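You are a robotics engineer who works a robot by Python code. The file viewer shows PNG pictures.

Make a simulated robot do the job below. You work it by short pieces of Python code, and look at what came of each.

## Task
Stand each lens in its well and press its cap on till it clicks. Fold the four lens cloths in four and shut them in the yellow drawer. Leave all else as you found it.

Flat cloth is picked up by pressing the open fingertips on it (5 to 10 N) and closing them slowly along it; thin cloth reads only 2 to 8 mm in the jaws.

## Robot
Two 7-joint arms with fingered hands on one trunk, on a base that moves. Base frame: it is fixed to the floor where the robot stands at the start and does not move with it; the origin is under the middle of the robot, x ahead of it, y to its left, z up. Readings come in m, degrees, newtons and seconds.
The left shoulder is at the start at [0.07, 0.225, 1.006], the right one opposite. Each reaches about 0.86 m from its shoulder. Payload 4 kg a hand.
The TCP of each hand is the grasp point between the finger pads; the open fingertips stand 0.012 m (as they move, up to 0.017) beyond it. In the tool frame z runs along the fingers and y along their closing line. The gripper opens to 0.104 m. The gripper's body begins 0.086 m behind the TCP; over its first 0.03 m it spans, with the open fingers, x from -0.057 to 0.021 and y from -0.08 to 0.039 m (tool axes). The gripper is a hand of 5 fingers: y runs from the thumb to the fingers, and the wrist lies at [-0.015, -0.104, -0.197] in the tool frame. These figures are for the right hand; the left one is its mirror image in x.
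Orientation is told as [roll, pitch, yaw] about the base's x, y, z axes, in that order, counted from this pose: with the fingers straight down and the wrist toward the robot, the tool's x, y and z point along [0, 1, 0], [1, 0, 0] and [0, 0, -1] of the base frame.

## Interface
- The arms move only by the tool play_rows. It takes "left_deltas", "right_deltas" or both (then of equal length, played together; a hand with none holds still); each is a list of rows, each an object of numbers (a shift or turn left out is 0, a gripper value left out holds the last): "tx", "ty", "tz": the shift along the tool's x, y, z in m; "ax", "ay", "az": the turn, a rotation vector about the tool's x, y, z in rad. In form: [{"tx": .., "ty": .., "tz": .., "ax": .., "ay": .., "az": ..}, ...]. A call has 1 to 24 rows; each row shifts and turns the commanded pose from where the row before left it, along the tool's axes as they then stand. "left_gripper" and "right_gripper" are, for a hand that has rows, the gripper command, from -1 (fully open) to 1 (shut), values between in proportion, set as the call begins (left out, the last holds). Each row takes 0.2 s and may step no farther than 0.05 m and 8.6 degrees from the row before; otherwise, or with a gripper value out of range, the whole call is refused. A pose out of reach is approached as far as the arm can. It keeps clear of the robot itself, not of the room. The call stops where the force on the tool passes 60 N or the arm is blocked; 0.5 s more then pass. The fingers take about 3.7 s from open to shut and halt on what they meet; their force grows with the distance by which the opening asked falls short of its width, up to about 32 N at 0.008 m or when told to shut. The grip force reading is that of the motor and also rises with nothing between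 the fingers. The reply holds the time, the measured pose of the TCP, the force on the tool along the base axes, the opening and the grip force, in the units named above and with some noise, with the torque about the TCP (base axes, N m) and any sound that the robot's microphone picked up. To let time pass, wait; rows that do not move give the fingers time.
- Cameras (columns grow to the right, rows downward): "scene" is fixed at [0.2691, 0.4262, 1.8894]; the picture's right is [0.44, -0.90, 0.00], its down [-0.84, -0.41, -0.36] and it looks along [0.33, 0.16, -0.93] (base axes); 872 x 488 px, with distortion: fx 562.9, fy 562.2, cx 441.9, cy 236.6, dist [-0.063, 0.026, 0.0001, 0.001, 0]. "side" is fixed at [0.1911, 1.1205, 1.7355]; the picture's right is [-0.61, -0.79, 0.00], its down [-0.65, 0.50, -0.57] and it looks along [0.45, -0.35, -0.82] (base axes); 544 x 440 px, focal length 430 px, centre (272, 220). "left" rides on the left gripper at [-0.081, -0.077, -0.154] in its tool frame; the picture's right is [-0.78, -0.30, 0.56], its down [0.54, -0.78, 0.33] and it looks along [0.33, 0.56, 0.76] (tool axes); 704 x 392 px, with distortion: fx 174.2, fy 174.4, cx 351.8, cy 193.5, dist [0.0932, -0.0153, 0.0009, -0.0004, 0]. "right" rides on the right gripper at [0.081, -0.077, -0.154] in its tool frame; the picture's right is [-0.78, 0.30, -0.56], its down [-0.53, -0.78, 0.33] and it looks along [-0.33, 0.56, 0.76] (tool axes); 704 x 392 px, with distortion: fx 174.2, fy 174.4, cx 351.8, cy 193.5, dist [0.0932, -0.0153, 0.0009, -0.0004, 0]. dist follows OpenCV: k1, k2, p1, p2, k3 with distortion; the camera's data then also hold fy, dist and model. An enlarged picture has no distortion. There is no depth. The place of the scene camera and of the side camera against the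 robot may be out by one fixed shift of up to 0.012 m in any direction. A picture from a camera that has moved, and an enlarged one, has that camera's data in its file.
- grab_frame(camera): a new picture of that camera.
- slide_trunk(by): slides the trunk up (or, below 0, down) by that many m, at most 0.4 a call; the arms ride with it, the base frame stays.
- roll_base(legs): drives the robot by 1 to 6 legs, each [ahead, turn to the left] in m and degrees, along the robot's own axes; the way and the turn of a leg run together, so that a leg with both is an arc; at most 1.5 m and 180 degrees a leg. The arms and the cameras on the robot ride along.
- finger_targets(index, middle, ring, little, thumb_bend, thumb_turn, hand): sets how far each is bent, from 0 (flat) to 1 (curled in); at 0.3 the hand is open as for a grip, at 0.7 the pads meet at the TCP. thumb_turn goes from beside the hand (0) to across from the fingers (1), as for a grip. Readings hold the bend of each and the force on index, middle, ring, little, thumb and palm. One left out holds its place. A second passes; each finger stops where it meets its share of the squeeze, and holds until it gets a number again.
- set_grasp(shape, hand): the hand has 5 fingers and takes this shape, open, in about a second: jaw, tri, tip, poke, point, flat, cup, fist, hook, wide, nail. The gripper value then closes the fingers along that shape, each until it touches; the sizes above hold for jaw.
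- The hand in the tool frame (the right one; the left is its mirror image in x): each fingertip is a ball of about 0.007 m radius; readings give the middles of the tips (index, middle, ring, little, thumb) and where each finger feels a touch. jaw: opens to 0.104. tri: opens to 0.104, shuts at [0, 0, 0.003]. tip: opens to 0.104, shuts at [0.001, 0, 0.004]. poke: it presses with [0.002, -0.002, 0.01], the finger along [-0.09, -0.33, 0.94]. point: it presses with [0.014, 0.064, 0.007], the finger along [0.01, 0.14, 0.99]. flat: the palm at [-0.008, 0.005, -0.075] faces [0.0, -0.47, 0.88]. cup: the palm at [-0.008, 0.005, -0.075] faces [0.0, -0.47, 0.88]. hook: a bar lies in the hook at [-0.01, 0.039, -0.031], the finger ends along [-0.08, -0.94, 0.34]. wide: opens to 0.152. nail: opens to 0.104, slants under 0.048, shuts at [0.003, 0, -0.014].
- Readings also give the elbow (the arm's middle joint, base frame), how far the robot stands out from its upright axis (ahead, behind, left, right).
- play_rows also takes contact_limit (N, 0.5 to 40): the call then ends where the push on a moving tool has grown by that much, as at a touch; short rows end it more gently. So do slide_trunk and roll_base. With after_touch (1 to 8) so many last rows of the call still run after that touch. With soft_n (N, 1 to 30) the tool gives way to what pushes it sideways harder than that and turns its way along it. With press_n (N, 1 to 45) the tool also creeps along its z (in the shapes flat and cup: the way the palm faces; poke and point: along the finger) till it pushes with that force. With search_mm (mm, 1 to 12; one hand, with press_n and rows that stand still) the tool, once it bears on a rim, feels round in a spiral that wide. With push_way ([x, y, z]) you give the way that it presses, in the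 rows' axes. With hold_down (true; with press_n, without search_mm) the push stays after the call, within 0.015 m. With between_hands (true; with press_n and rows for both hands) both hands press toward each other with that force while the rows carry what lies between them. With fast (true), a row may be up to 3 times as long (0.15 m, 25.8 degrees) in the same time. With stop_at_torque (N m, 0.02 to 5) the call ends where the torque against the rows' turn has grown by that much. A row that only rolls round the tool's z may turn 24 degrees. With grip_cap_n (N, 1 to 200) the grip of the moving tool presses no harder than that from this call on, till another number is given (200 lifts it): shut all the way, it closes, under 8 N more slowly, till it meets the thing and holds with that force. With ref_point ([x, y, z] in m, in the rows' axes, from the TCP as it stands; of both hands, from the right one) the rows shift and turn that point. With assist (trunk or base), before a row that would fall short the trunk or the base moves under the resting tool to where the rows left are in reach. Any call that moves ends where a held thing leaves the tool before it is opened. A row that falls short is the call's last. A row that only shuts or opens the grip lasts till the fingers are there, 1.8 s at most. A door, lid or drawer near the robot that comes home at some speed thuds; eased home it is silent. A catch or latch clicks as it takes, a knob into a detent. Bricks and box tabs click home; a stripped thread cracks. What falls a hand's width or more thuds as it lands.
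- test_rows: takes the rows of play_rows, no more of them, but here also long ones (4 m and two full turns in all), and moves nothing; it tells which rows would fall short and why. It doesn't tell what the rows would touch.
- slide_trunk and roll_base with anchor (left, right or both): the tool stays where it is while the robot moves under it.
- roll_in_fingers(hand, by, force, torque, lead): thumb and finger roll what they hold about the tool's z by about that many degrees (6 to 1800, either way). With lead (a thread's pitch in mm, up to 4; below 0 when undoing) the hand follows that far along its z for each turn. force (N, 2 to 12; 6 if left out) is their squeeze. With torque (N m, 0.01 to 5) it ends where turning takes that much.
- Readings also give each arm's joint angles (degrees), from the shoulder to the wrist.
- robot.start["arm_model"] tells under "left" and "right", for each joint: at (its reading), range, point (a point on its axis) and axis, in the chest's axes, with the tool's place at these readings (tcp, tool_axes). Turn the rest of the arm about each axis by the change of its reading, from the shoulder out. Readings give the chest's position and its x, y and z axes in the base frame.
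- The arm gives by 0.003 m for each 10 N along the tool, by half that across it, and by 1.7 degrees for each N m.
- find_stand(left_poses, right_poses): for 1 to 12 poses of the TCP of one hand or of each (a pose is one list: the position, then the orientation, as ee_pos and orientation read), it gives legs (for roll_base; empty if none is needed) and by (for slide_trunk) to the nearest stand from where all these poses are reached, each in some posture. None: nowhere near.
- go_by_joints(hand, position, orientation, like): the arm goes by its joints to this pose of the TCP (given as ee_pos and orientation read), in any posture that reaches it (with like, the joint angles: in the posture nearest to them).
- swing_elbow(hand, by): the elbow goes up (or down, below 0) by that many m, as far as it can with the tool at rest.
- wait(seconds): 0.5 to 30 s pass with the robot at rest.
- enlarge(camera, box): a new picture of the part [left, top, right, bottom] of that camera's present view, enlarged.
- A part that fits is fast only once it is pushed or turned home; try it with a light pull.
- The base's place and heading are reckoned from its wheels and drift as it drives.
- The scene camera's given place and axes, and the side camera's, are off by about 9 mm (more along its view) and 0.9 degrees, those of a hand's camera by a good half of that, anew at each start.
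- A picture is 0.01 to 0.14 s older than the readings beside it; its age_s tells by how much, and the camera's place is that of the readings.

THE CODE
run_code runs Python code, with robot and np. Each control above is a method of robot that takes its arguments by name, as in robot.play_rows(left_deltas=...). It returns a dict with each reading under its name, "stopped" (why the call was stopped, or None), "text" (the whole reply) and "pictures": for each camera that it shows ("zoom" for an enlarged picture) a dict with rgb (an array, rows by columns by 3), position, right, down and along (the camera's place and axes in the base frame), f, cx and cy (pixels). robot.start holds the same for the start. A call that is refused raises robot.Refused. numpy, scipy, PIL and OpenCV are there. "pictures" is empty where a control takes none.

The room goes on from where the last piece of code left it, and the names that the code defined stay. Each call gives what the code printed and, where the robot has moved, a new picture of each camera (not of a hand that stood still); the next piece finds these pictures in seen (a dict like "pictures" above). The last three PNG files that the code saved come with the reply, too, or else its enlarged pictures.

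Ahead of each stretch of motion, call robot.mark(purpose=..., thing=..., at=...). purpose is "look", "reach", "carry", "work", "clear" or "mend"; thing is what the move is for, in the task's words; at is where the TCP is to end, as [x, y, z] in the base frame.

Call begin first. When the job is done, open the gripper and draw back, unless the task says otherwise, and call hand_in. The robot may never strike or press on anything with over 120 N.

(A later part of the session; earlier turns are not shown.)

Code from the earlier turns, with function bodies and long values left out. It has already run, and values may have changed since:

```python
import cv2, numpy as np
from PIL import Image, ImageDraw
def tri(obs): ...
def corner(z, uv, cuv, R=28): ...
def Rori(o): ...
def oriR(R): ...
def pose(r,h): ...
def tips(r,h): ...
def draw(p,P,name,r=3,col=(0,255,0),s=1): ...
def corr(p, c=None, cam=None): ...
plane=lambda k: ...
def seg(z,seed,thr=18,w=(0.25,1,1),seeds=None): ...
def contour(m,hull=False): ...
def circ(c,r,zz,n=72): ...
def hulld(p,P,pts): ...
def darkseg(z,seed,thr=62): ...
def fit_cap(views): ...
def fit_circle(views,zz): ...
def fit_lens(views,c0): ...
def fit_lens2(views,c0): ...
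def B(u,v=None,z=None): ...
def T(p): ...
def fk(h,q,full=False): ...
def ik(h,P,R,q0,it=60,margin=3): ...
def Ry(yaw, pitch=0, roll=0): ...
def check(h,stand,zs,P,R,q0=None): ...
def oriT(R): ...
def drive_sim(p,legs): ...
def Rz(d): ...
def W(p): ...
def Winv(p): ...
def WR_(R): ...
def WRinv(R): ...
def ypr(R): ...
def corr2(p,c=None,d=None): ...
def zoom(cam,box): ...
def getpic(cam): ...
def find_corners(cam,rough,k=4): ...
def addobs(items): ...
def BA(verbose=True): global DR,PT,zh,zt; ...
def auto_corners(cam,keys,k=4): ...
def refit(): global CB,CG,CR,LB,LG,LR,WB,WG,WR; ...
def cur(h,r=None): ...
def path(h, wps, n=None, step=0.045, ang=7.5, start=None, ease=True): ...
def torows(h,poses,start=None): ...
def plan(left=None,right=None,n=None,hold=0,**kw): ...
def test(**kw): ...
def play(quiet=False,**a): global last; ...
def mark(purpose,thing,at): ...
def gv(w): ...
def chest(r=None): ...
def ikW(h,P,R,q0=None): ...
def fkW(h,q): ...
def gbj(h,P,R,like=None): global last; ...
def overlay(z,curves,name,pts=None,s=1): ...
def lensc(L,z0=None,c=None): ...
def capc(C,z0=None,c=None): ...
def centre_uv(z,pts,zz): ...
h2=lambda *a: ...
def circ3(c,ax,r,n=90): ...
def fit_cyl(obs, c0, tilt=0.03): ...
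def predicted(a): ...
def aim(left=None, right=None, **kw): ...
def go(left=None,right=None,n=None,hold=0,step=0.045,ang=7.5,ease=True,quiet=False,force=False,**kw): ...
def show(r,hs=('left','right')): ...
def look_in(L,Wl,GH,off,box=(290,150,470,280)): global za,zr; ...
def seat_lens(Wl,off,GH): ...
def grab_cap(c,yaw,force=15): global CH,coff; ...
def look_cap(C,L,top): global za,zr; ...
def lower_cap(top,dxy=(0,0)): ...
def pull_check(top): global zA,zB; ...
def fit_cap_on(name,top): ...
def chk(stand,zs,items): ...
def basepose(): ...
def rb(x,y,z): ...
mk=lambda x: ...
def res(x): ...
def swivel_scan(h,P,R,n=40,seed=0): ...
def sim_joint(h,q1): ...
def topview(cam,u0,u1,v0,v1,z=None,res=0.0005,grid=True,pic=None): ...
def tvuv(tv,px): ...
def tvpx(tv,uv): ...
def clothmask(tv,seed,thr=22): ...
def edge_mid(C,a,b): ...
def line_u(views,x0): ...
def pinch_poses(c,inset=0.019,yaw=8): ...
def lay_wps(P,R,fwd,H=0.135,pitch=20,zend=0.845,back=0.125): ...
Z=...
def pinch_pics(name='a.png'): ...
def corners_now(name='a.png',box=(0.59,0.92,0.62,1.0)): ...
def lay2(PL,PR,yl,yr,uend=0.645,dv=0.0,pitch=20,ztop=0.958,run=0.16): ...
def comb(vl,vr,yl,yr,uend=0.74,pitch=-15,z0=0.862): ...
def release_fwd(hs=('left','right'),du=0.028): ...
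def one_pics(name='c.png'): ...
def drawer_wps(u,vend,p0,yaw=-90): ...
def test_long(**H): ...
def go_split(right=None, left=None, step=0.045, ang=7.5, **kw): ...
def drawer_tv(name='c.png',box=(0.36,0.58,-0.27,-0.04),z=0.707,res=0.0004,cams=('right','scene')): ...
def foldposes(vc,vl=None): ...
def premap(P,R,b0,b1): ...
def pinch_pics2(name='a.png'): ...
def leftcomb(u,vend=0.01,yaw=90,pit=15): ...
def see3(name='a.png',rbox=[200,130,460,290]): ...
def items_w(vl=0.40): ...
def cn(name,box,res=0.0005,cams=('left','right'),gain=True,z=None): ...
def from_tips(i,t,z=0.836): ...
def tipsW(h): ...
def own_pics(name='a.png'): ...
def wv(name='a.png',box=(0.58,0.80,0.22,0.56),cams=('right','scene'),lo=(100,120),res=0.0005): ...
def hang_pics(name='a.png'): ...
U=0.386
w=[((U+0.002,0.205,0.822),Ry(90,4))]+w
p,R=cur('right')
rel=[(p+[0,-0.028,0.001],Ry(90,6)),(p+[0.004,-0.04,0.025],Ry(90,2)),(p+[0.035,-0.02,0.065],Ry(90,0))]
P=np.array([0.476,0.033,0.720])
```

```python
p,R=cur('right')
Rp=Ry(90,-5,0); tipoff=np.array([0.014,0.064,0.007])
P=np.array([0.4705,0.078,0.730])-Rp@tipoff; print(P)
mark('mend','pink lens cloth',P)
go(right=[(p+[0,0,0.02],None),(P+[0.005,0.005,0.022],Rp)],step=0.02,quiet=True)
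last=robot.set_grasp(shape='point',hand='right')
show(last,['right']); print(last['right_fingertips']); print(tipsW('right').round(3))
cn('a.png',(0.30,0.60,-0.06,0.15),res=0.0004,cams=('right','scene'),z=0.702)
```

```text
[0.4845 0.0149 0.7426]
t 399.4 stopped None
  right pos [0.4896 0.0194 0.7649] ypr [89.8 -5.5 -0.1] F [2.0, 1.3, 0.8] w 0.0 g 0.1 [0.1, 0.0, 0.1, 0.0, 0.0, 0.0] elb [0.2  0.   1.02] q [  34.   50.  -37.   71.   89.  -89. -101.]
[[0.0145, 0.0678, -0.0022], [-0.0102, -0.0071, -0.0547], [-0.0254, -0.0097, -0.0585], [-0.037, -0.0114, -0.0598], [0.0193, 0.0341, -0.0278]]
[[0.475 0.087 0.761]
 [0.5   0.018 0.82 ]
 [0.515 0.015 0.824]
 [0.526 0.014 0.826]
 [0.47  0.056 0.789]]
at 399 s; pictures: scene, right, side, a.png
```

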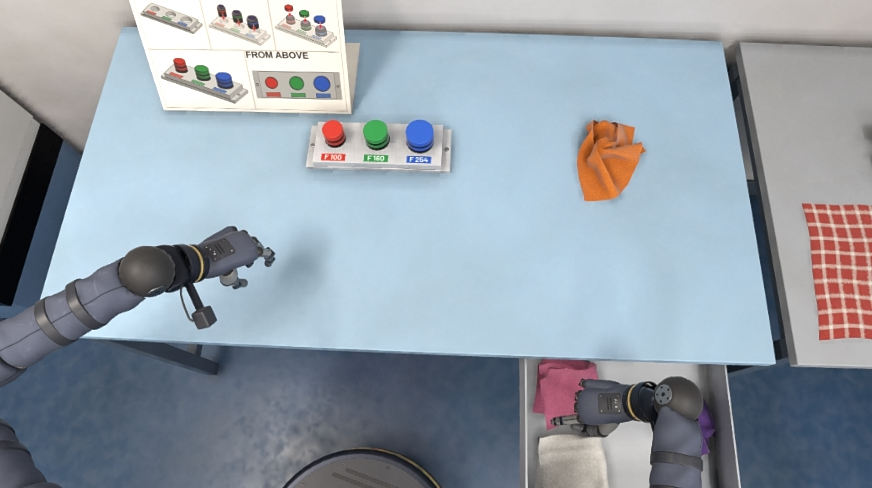

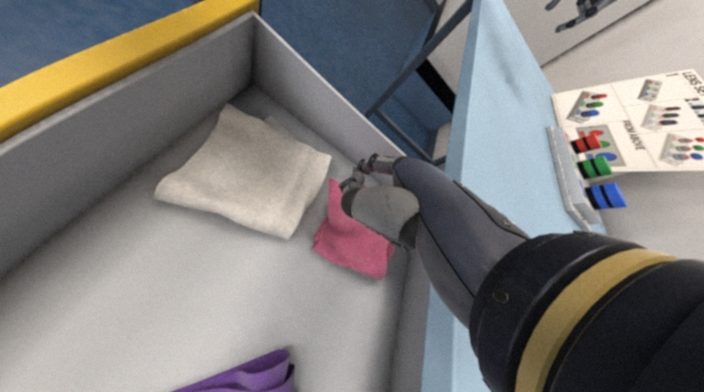

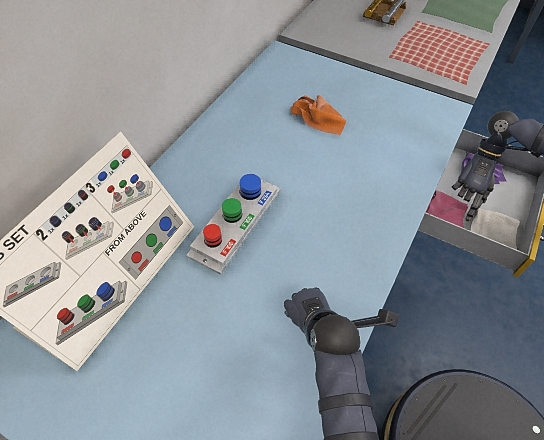

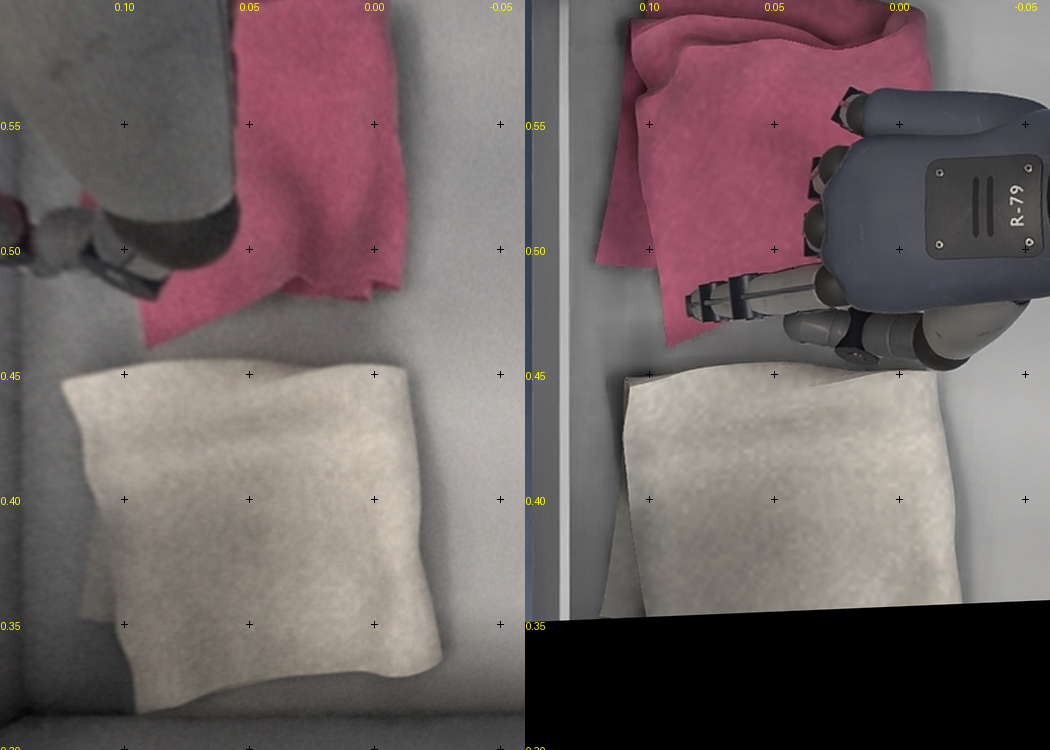

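```python
ball=np.array([0.0145,0.0678,-0.0022])
def tipP(b,R): return np.array(b)-R@ball
def stroke(d,n,press=4):
    p,R=cur('right'); t=R.T@np.array([d[0],d[1],0.0]); wts=np.r_[0.5,np.ones(n-2),0.5]; wts/=wts.sum()
    return play(right_deltas=[{'tx':float(t[0]*k),'ty':float(t[1]*k),'tz':float(t[2]*k)} for k in wts],press_n=press)
P=tipP((0.4695,0.0865,0.7115),Rp)
go(right=[(P,Rp)],step=0.015,quiet=True)
play(right_deltas=Z*5,press_n=4.5); print(tipsW('right')[0].round(4))
cn('b.png',(0.40,0.60,-0.03,0.15),res=0.0003,cams=('right','scene'),z=0.702)
```

```text
t 402.0 stopped None
  right pos [0.4837 0.0196 0.7117] ypr [89.8 -4.7  0. ] F [3.2, -1.0, 4.4] w 0.0 g 0.1 [0.2, 0.0, 0.0, 0.0, 0.1, 0.0] elb [0.21 0.02 1.  ] q [  32.   46.  -38.   63.   87.  -86. -108.]
[0.4698 0.0825 0.7063]
at 402 s; pictures: scene, right, side, b.png
```

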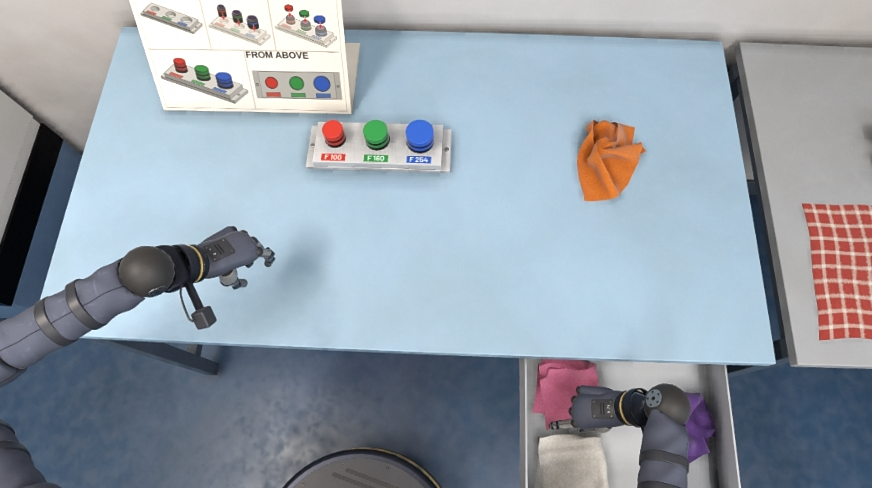

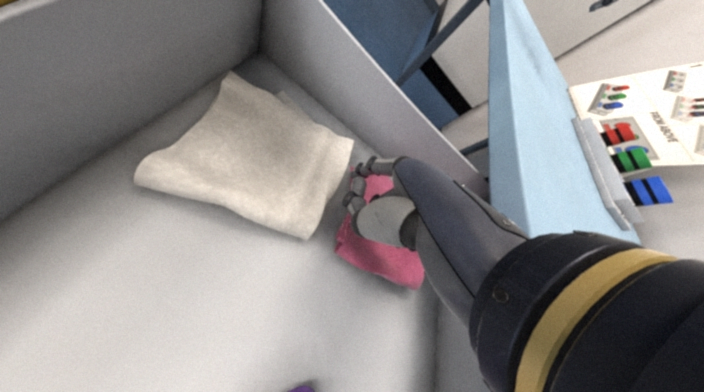

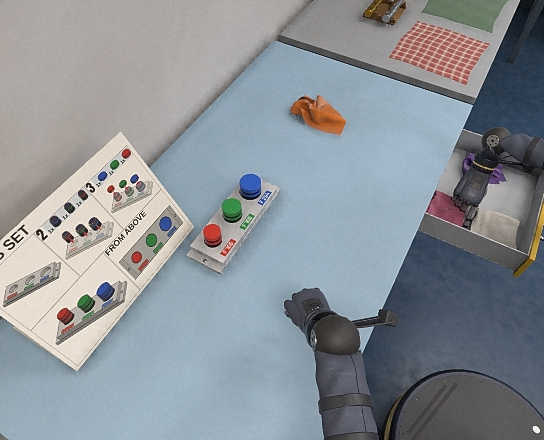

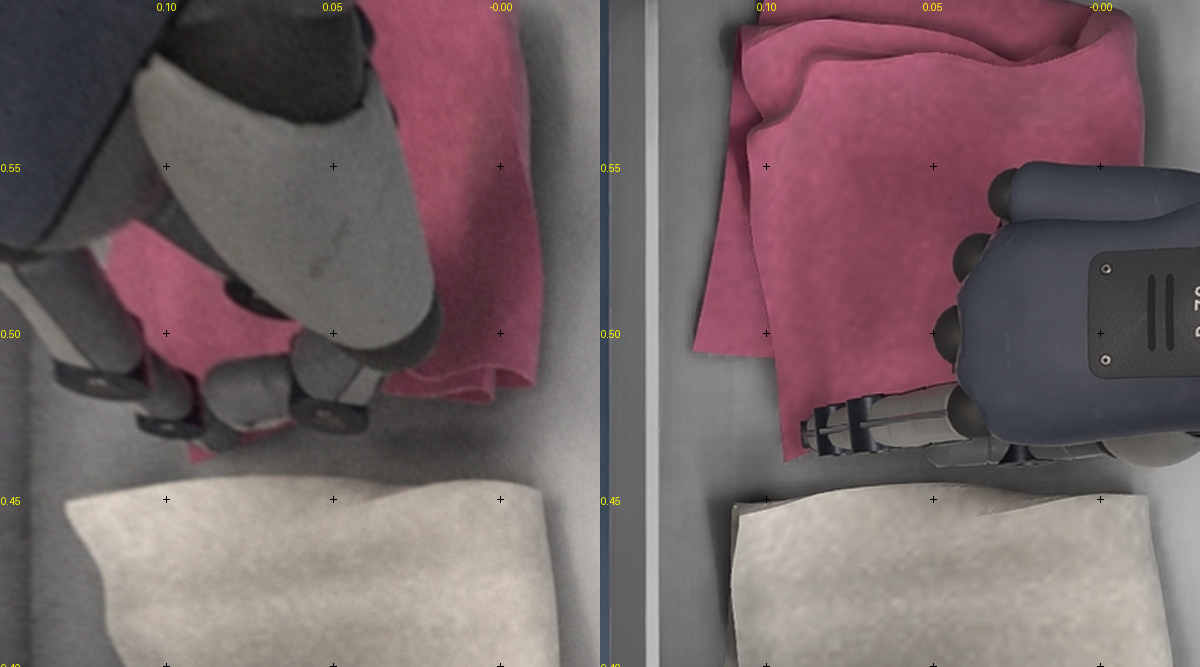

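```python
print(last['right_fingertips'][0]); ball=np.array(last['right_fingertips'][0])
stroke((0.019,0.018),6,press=4); print(tipsW('right')[0].round(4))
p,R=cur('right')
Rw=Ry(90,-3,7)
Pw=tipP((0.336,0.080,0.735),Rw)
mark('mend','white lens cloth',Pw)
go(right=[(p+[0,0,0.035],None),(Pw+[0.05,0,0.025],Ry(90,-3,4)),(Pw,Rw)],step=0.03)
print(tipsW('right').round(4))
cn('b.png',(0.30,0.60,-0.06,0.15),res=0.0004,cams=('right','scene'),z=0.702)
```

```text
[0.0141, 0.0631, 0.0002]
t 403.6 stopped None
  right pos [0.5024 0.0371 0.7119] ypr [89.9 -4.7  0.1] F [0.4, -1.1, 3.5] w 0.0 g 0.0 [0.2, 0.1, 0.0, 0.1, 0.0, 0.0] elb [0.23 0.02 0.99] q [  34.   43.  -39.   62.   86.  -86. -106.]
[0.4884 0.1    0.7065]
t 405.6 stopped None
  right pos [0.3498 0.0161 0.7371] ypr [89.9 -3.4  7. ] F [-0.3, -0.6, 1.0] w 0.0 g 0.1 [0.0, 0.0, 0.0, 0.1, 0.1, 0.1] elb [ 0.1  -0.02  1.05] q [  12.   64.  -31.   85.   98.  -84. -102.]
[[0.3375 0.0789 0.7346]
 [0.3668 0.0129 0.7926]
 [0.3822 0.0091 0.7974]
 [0.3948 0.0098 0.7995]
 [0.3359 0.0485 0.7644]]
at 406 s; pictures: scene, right, side, b.png
```

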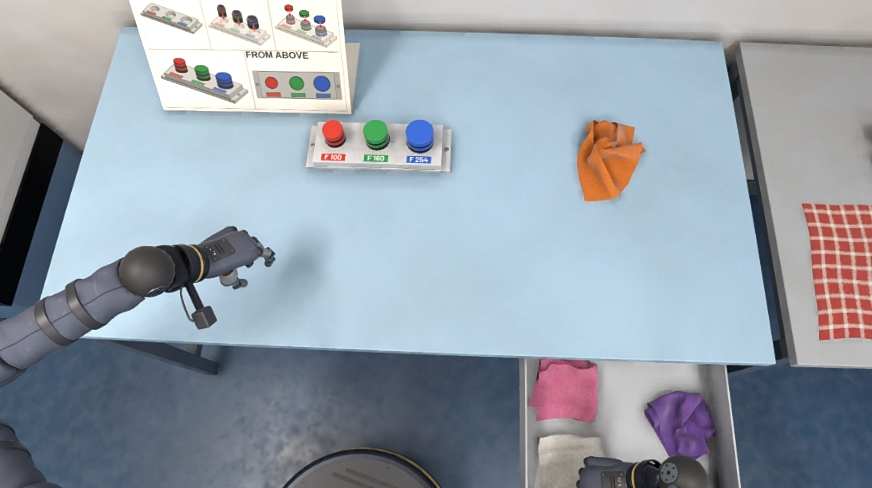

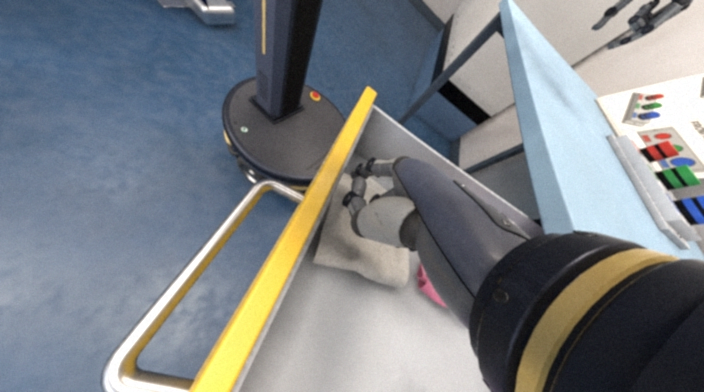

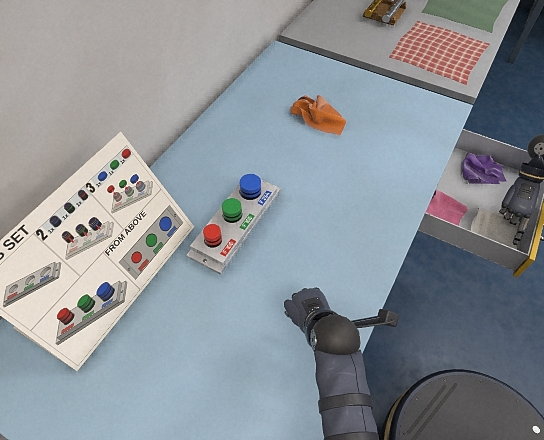

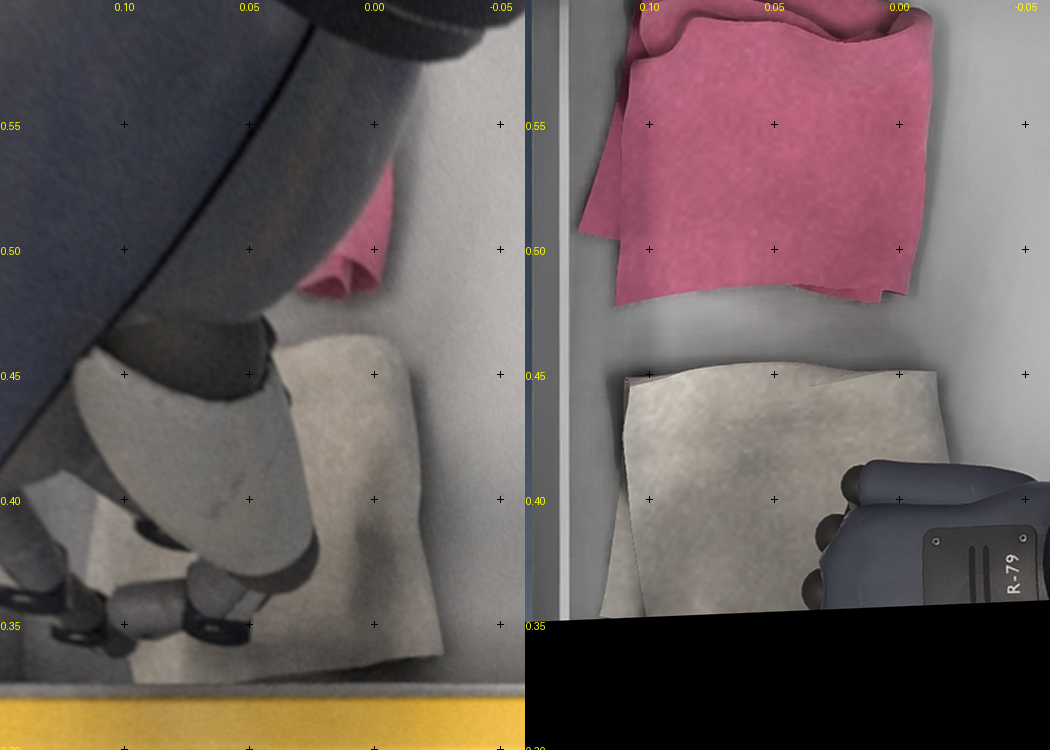

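```python
P=tipP((0.3625,0.1105,0.7115),Rw)
mark('mend','white lens cloth',P)
go(right=[(P+[-0.002,-0.002,0.014],Rw),(P,Rw)],step=0.015,quiet=True)
play(right_deltas=Z*5,press_n=4.5); print(tipsW('right')[0].round(4))
cn('b.png',(0.30,0.48,-0.03,0.15),res=0.0003,cams=('right','scene'),z=0.702)
```

```text
t 408.1 stopped None
  right pos [0.3765 0.0473 0.71  ] ypr [89.9 -2.8  7. ] F [0.1, 0.0, 1.9] w 0.0 g 0.1 [0.1, 0.0, 0.0, 0.0, 0.1, 0.0] elb [ 0.13 -0.    1.01] q [  15.   57.  -34.   82.   93.  -84. -100.]
[0.3643 0.1101 0.7081]
at 408 s; pictures: scene, right, side, b.png
```

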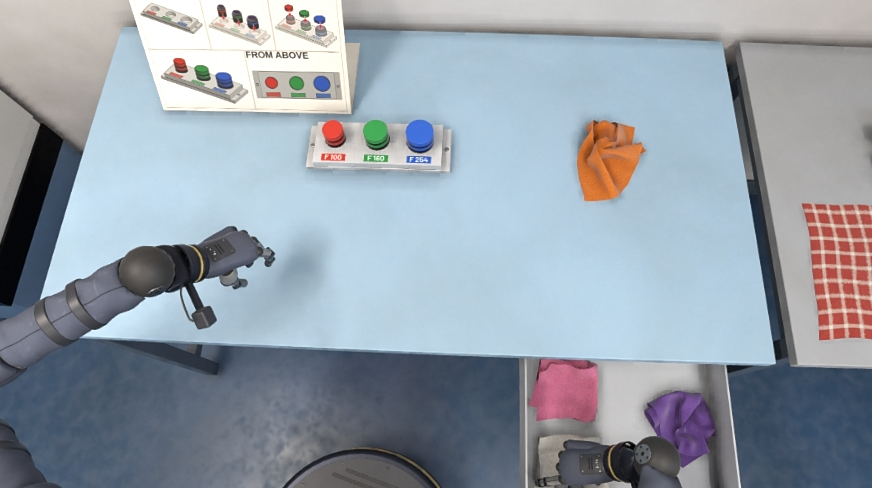

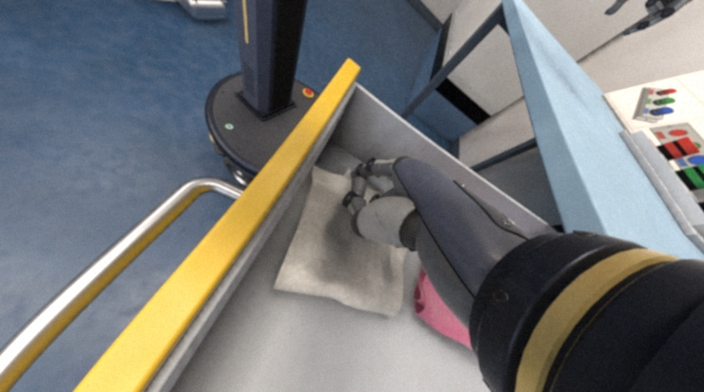

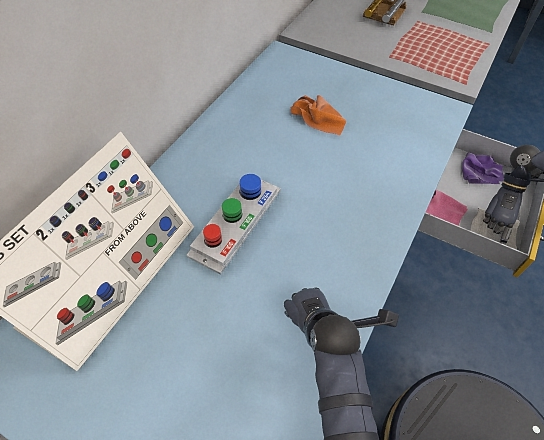

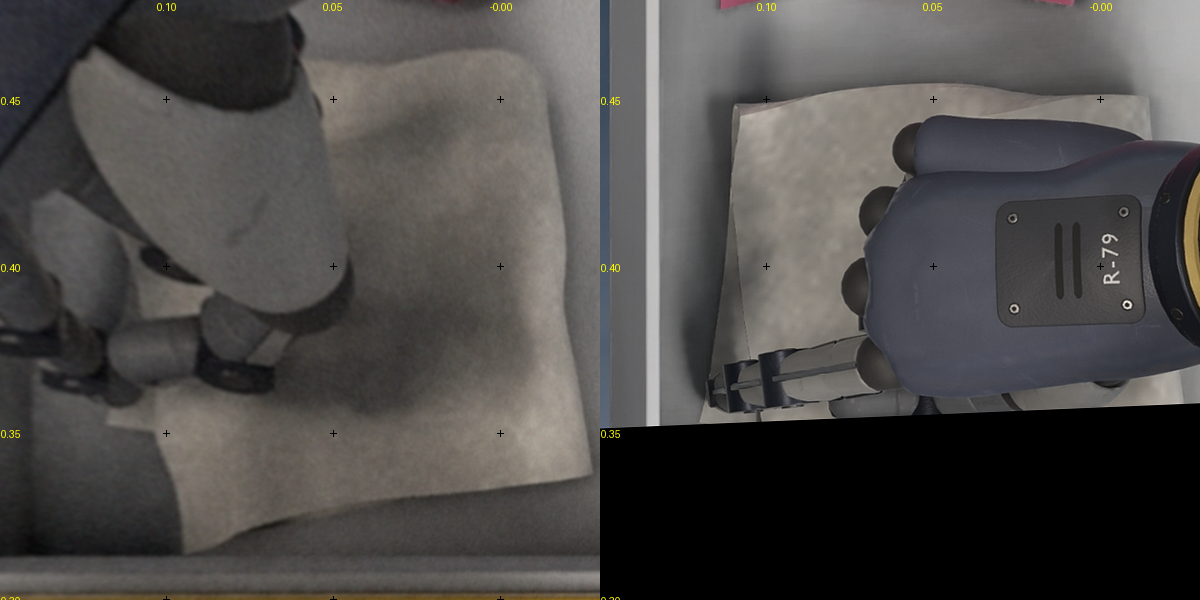

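```python
play(right_deltas=Z*2,press_n=4.5,quiet=True)
stroke((-0.028,-0.002),7,press=4); print(tipsW('right')[0].round(4))
cn('b.png',(0.30,0.48,-0.03,0.15),res=0.0003,cams=('right','scene'),z=0.702)
Image.fromarray(zoom('side',[450,190,530,255])['rgb']).save('a.png')
```

```text
t 410.5 stopped None
  right pos [0.3483 0.046  0.7073] ypr [89.9 -2.6  7. ] F [1.5, 0.5, 2.6] w 0.0961 g 0.0 [0.2, 0.1, 0.1, 0.1, 0.1, 0.1] elb [ 0.1  -0.01  1.03] q [  10.   60.  -33.   85.   95.  -81. -101.]
[0.3359 0.1097 0.7062]
at 411 s; pictures: scene, right, side, b.png, a.png
```

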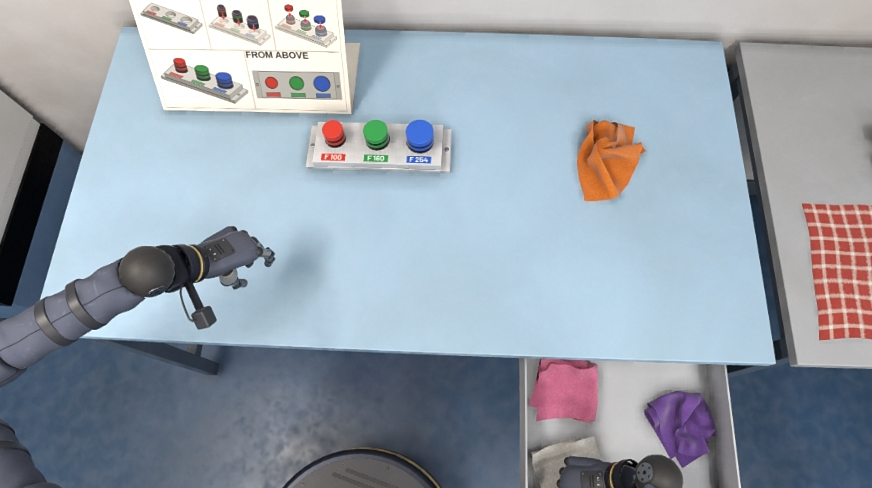

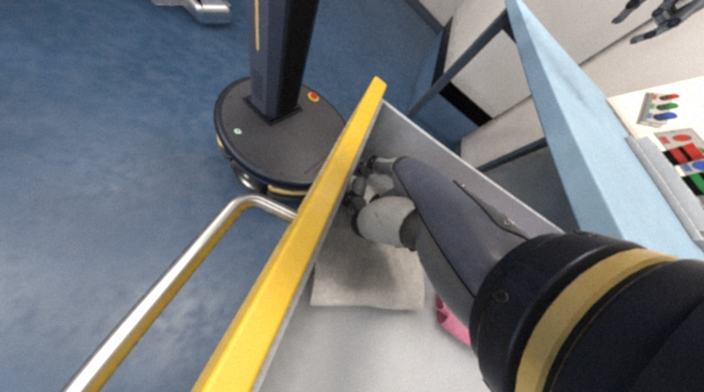

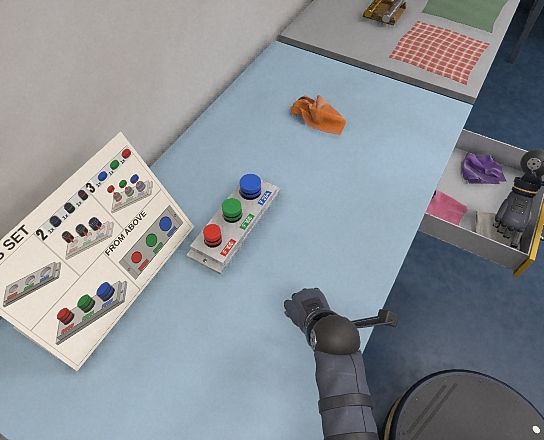

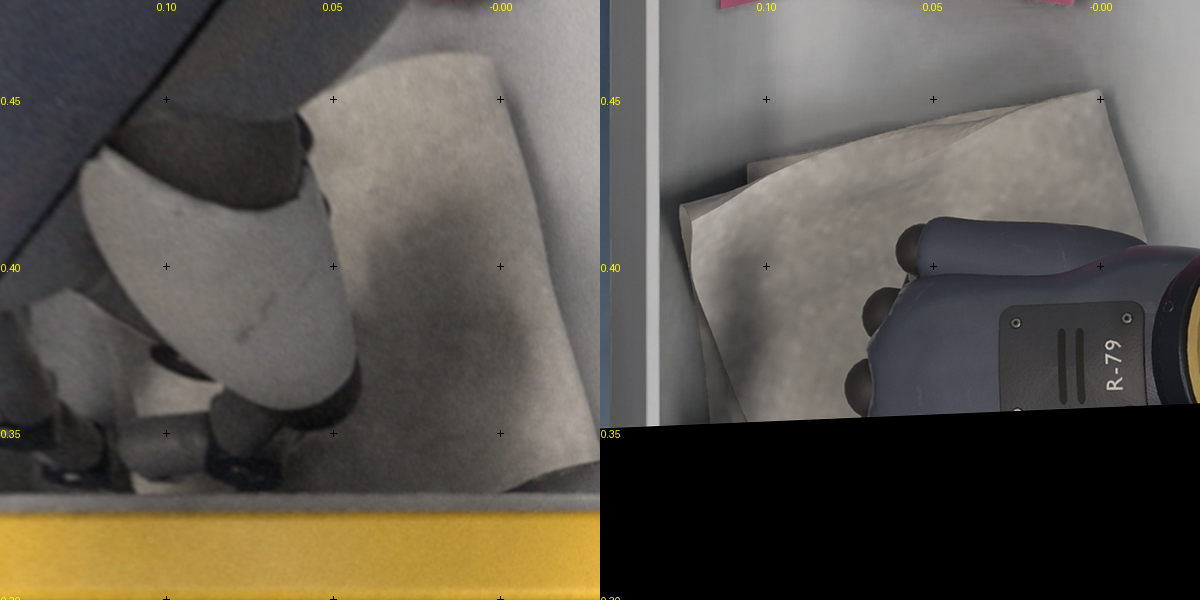

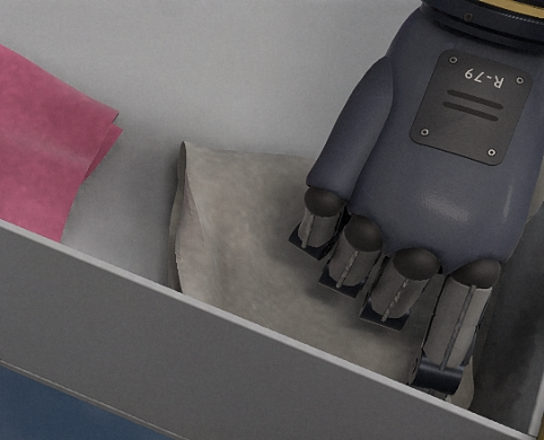

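```python
p,R=cur('right')
mark('clear','white lens cloth',(0.45,-0.03,0.81))
go(right=[(p+[0.004,-0.002,0.03],None),((0.40,0.01,0.785),Ry(90,0,3)),((0.45,-0.03,0.81),Ry(88))],step=0.03)
cn('b.png',(0.29,0.48,-0.05,0.15),res=0.0003,cams=('right','scene'),z=0.702)
Image.fromarray(zoom('right',[225,125,365,245])['rgb']).save('a.png')
Image.fromarray(zoom('side',[450,190,530,255])['rgb']).save('c.png')
```

```text
t 412.4 stopped None
  right pos [ 0.4501 -0.0301  0.8103] ypr [88.6 -0.1  0.4] F [1.0, 0.8, 1.1] w 0.0 g 0.1 [0.1, 0.0, 0.0, 0.0, 0.1, 0.0] elb [ 0.18 -0.02  1.04] q [  32.   56.  -30.   68.   96.  -98. -107.]
at 412 s; pictures: scene, right, side, b.png, a.png, c.png
```

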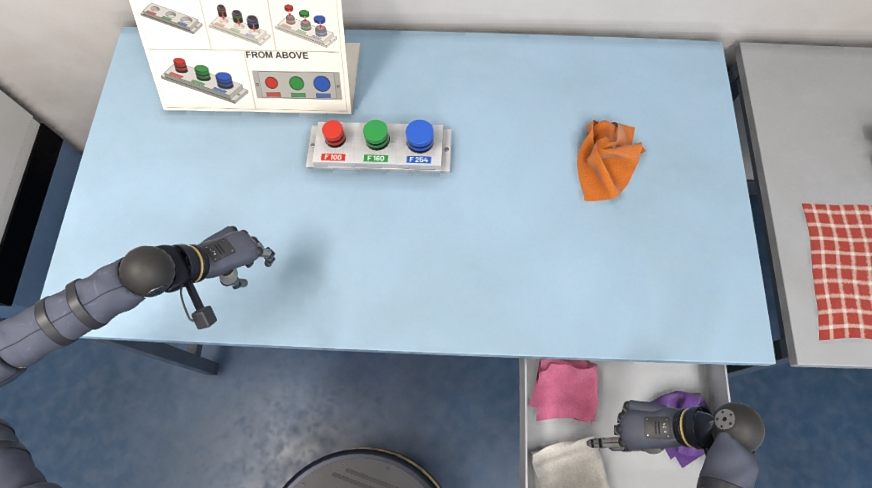

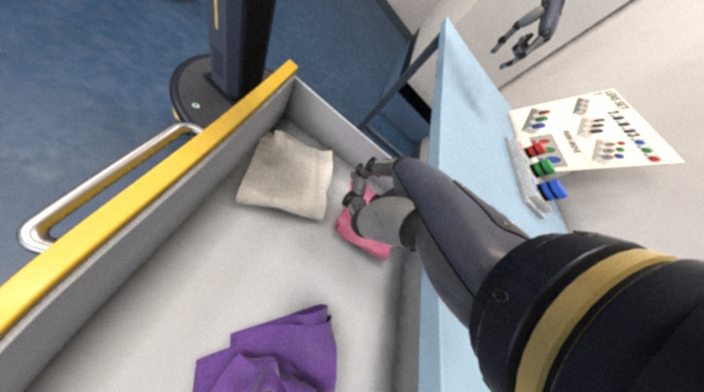

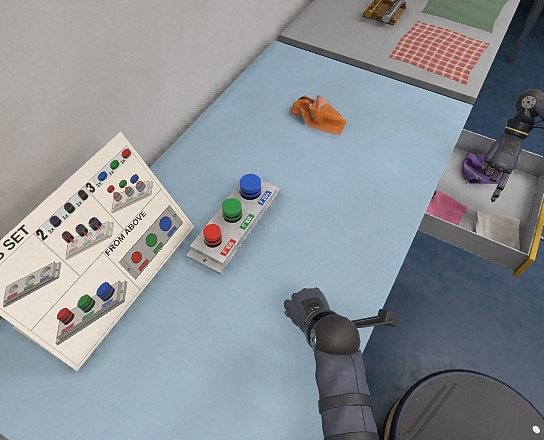

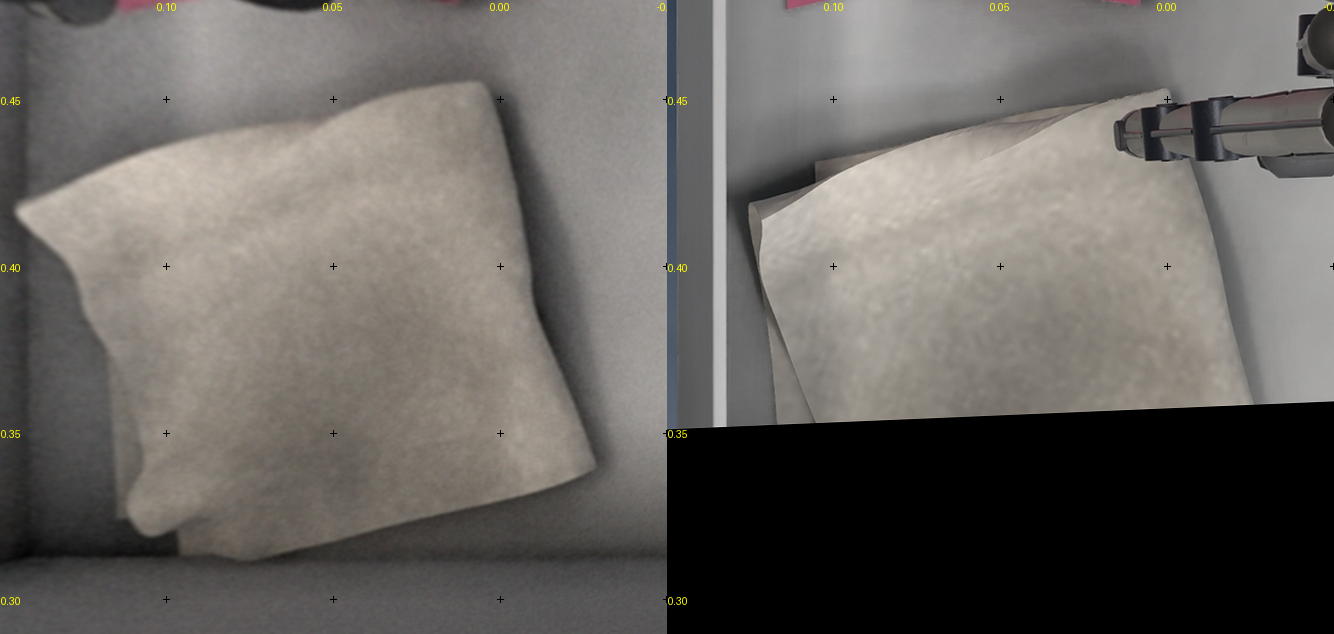

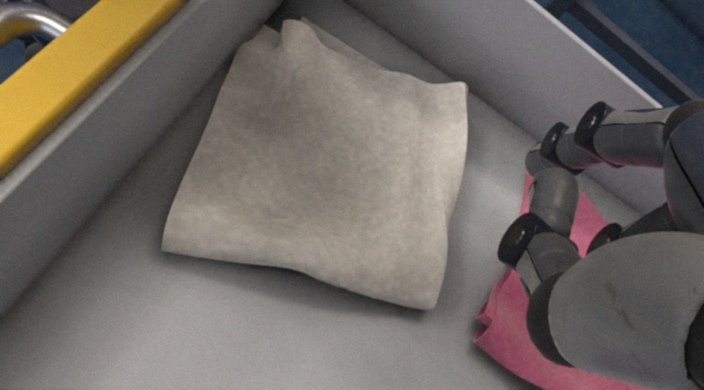

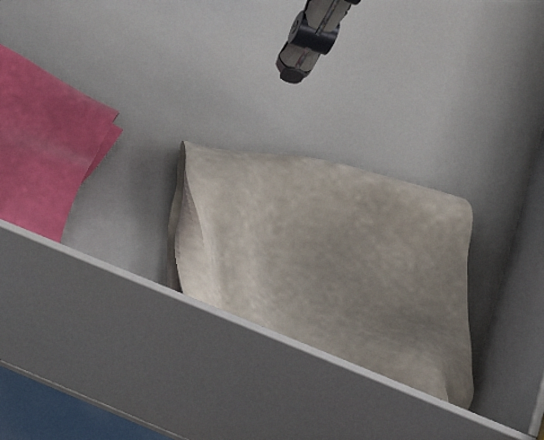

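```python
M=Image.new('RGB',(1408,800))
M.paste(Image.fromarray(zoom('right',[180,290,364,392])['rgb']),(0,0))
im=Image.fromarray(zoom('side',[448,140,520,198])['rgb']); im.thumbnail((704,400)); M.paste(im,(704,0))
im=Image.fromarray(zoom('scene',[545,110,690,210])['rgb']); im.thumbnail((704,400)); M.paste(im,(0,400))
im=Image.fromarray(zoom('side',[275,82,365,150])['rgb']); im.thumbnail((704,400)); M.paste(im,(704,400))
M.save('a.png')
t=topview('scene',0.87,1.09,-0.13,0.08,res=0.00025); t['im'].save('b.png')
```

```text
at 412 s; pictures: a.png, b.png
```

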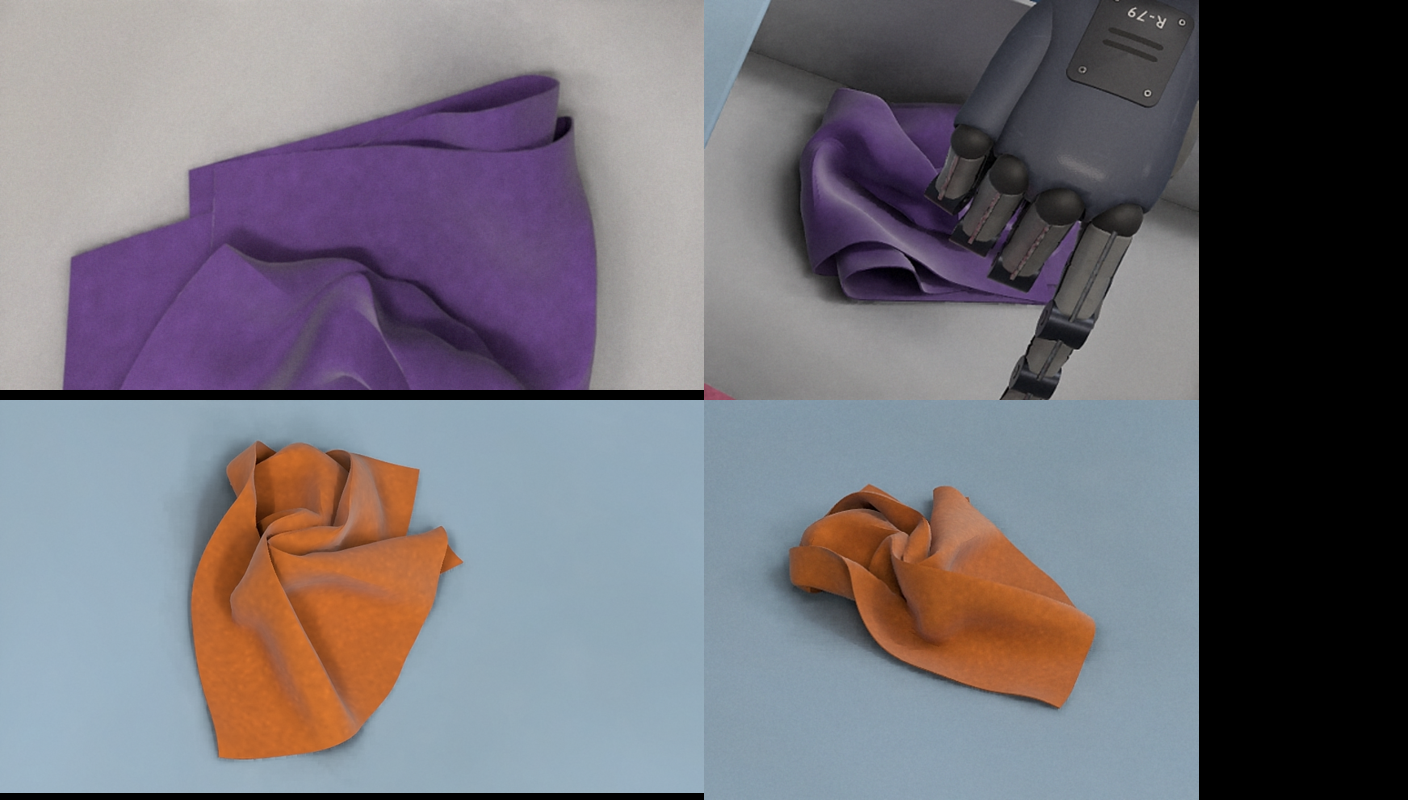

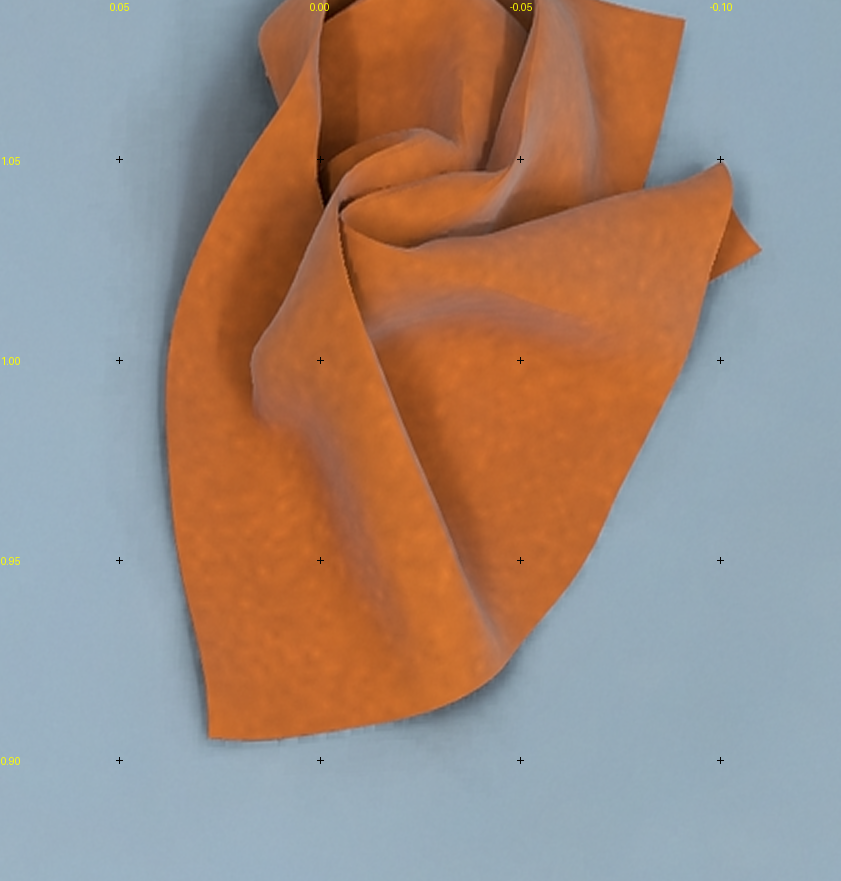

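```python
cn('a.png',(0.36,0.58,-0.26,-0.06),res=0.0003,cams=('right','side'),z=0.702)
```

```text
at 412 s; pictures: a.png
```

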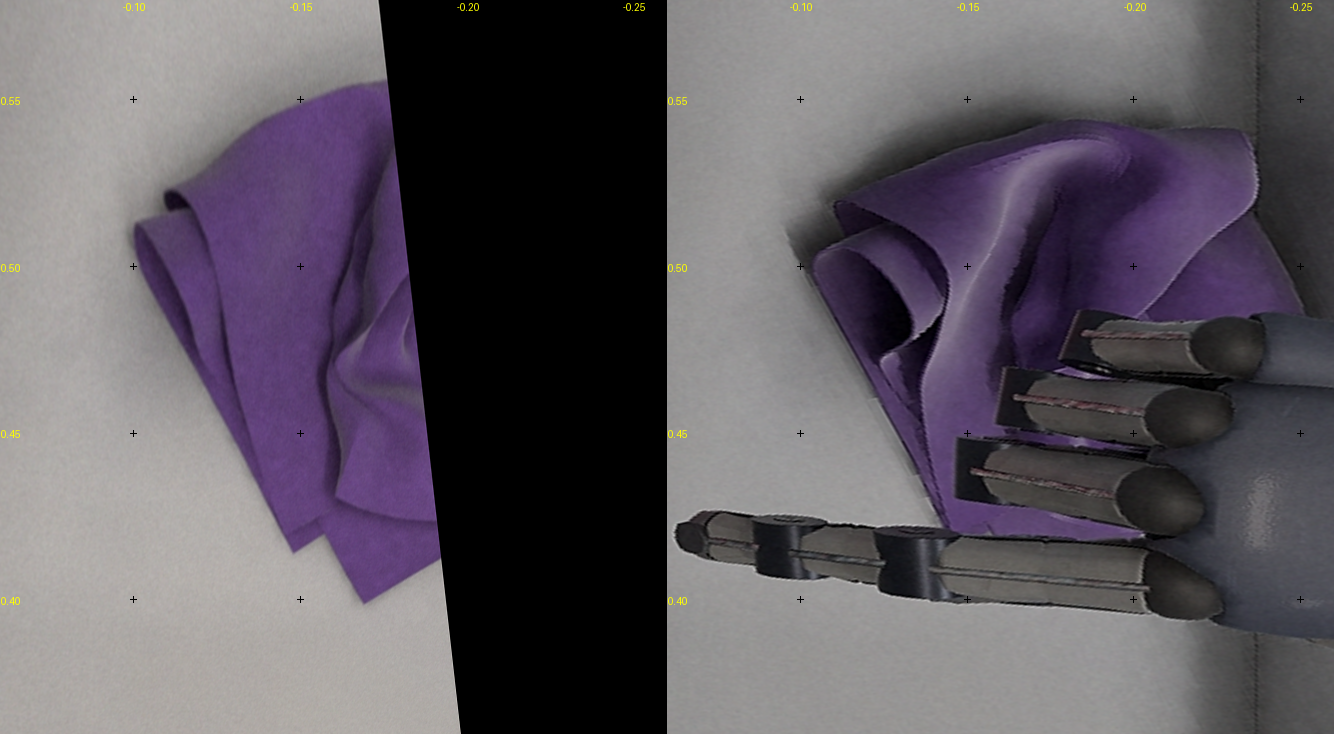

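```python
Cb=np.array([0.412,-0.173,0.0]); Rb_=Ry(-5,0,-9)
w=[((0.43,-0.11,0.80),Ry(40,0,-4)),(Cb+[0,0.002,0.745],Rb_)]
test(right=w+[(Cb+[0,0,0.712],Rb_)])
print(ikW('right',Cb+[0,0,0.712],Rb_)[:3])
print(tipsW('right').round(3))
```

```text
{'right_deltas': 15} every row is in reach
right fingertips at the last pose, as now bent (base frame): [[0.49, 0.022, 0.71], [0.428, -0.012, 0.769], [0.429, -0.026, 0.778], [0.432, -0.037, 0.784], [0.458, 0.021, 0.736]]
(array([ -2.6348,  65.9977, -19.2548,  73.9305,  81.6646, -26.4226, -30.748 ]), np.float64(2.5438405243138006e-16), np.float64(6.054281583142154e-15))
[[ 0.438  0.032  0.81 ]
 [ 0.46  -0.037  0.867]
 [ 0.475 -0.041  0.873]
 [ 0.487 -0.041  0.877]
 [ 0.434  0.001  0.838]]
at 412 s; pictures: scene, side
```

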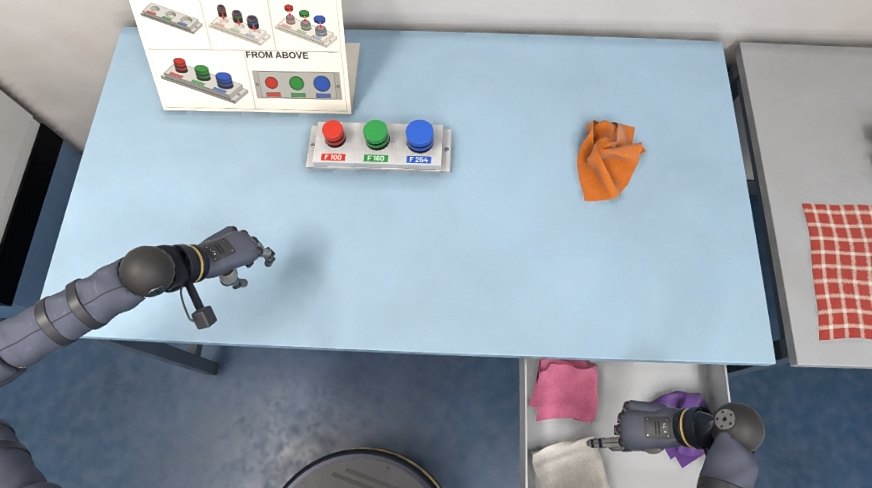

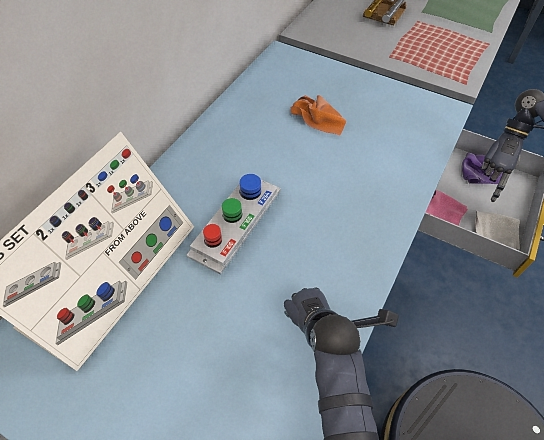

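```python
Cp=np.array([0.436,-0.178,0.0]); Rq=Ry(-88,0,0)
w=[((0.46,-0.09,0.83),Ry(20)),((0.45,-0.14,0.81),Ry(-50)),(Cp+[0,0.012,0.76],Rq)]
print(len(path('right',w,ang=8.4)))
print(test_long(right=w+[(Cp+[0,0,0.712],Rq),((0.41,-0.145,0.712),Rq),((0.50,-0.15,0.712),Rq)]))
q=np.array(last['right_joint angles'])
for p,R in path('right',w+[(Cp+[0,0,0.712],Rq)],ang=15)[::2]:
    q,e,a,el=ikW('right',p,R,q); print(p.round(2),ypr(R).round(),q.round(),round(e,3),el.round(2))
```

```text
23
every row is in reach
[ 0.45 -0.04  0.81] [82. -0.  0.] [  38.   62.  -44.   69.  107.  -88. -103.] 0.0 [ 0.17 -0.03  1.07]
[ 0.46 -0.06  0.83] [54. -0.  0.] [ 25.  67. -30.  75. 107. -74. -82.] 0.0 [ 0.13 -0.03  1.07]
[ 0.46 -0.09  0.83] [26. -0.  0.] [  9.  70. -16.  83. 101. -56. -55.] 0.0 [ 0.09 -0.03  1.08]
[ 0.46 -0.11  0.83] [-2. -0.  0.] [ -0.  77. -17.  91.  86. -38. -15.] 0.0 [ 0.07 -0.04  1.12]
[ 0.45 -0.13  0.82] [-30.  -0.   0.] [ -0.  78. -20.  97.  52. -40.  38.] 0.0 [ 0.07 -0.04  1.12]
[ 0.45 -0.14  0.81] [-58.  -0.   0.] [  5.  70. -21.  97.  33. -59.  68.] 0.0 [ 0.08 -0.03  1.08]
[ 0.44 -0.16  0.77] [-86.  -0.   0.] [ 13.  60. -25.  89.  23. -77.  88.] 0.0 [ 0.11 -0.01  1.03]
[ 0.44 -0.18  0.71] [-88.  -0.   0.] [ 14.  53. -26.  77.  18. -70.  88.] 0.0 [0.13 0.01 1.  ]
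at 412 s; pictures: scene, side
```

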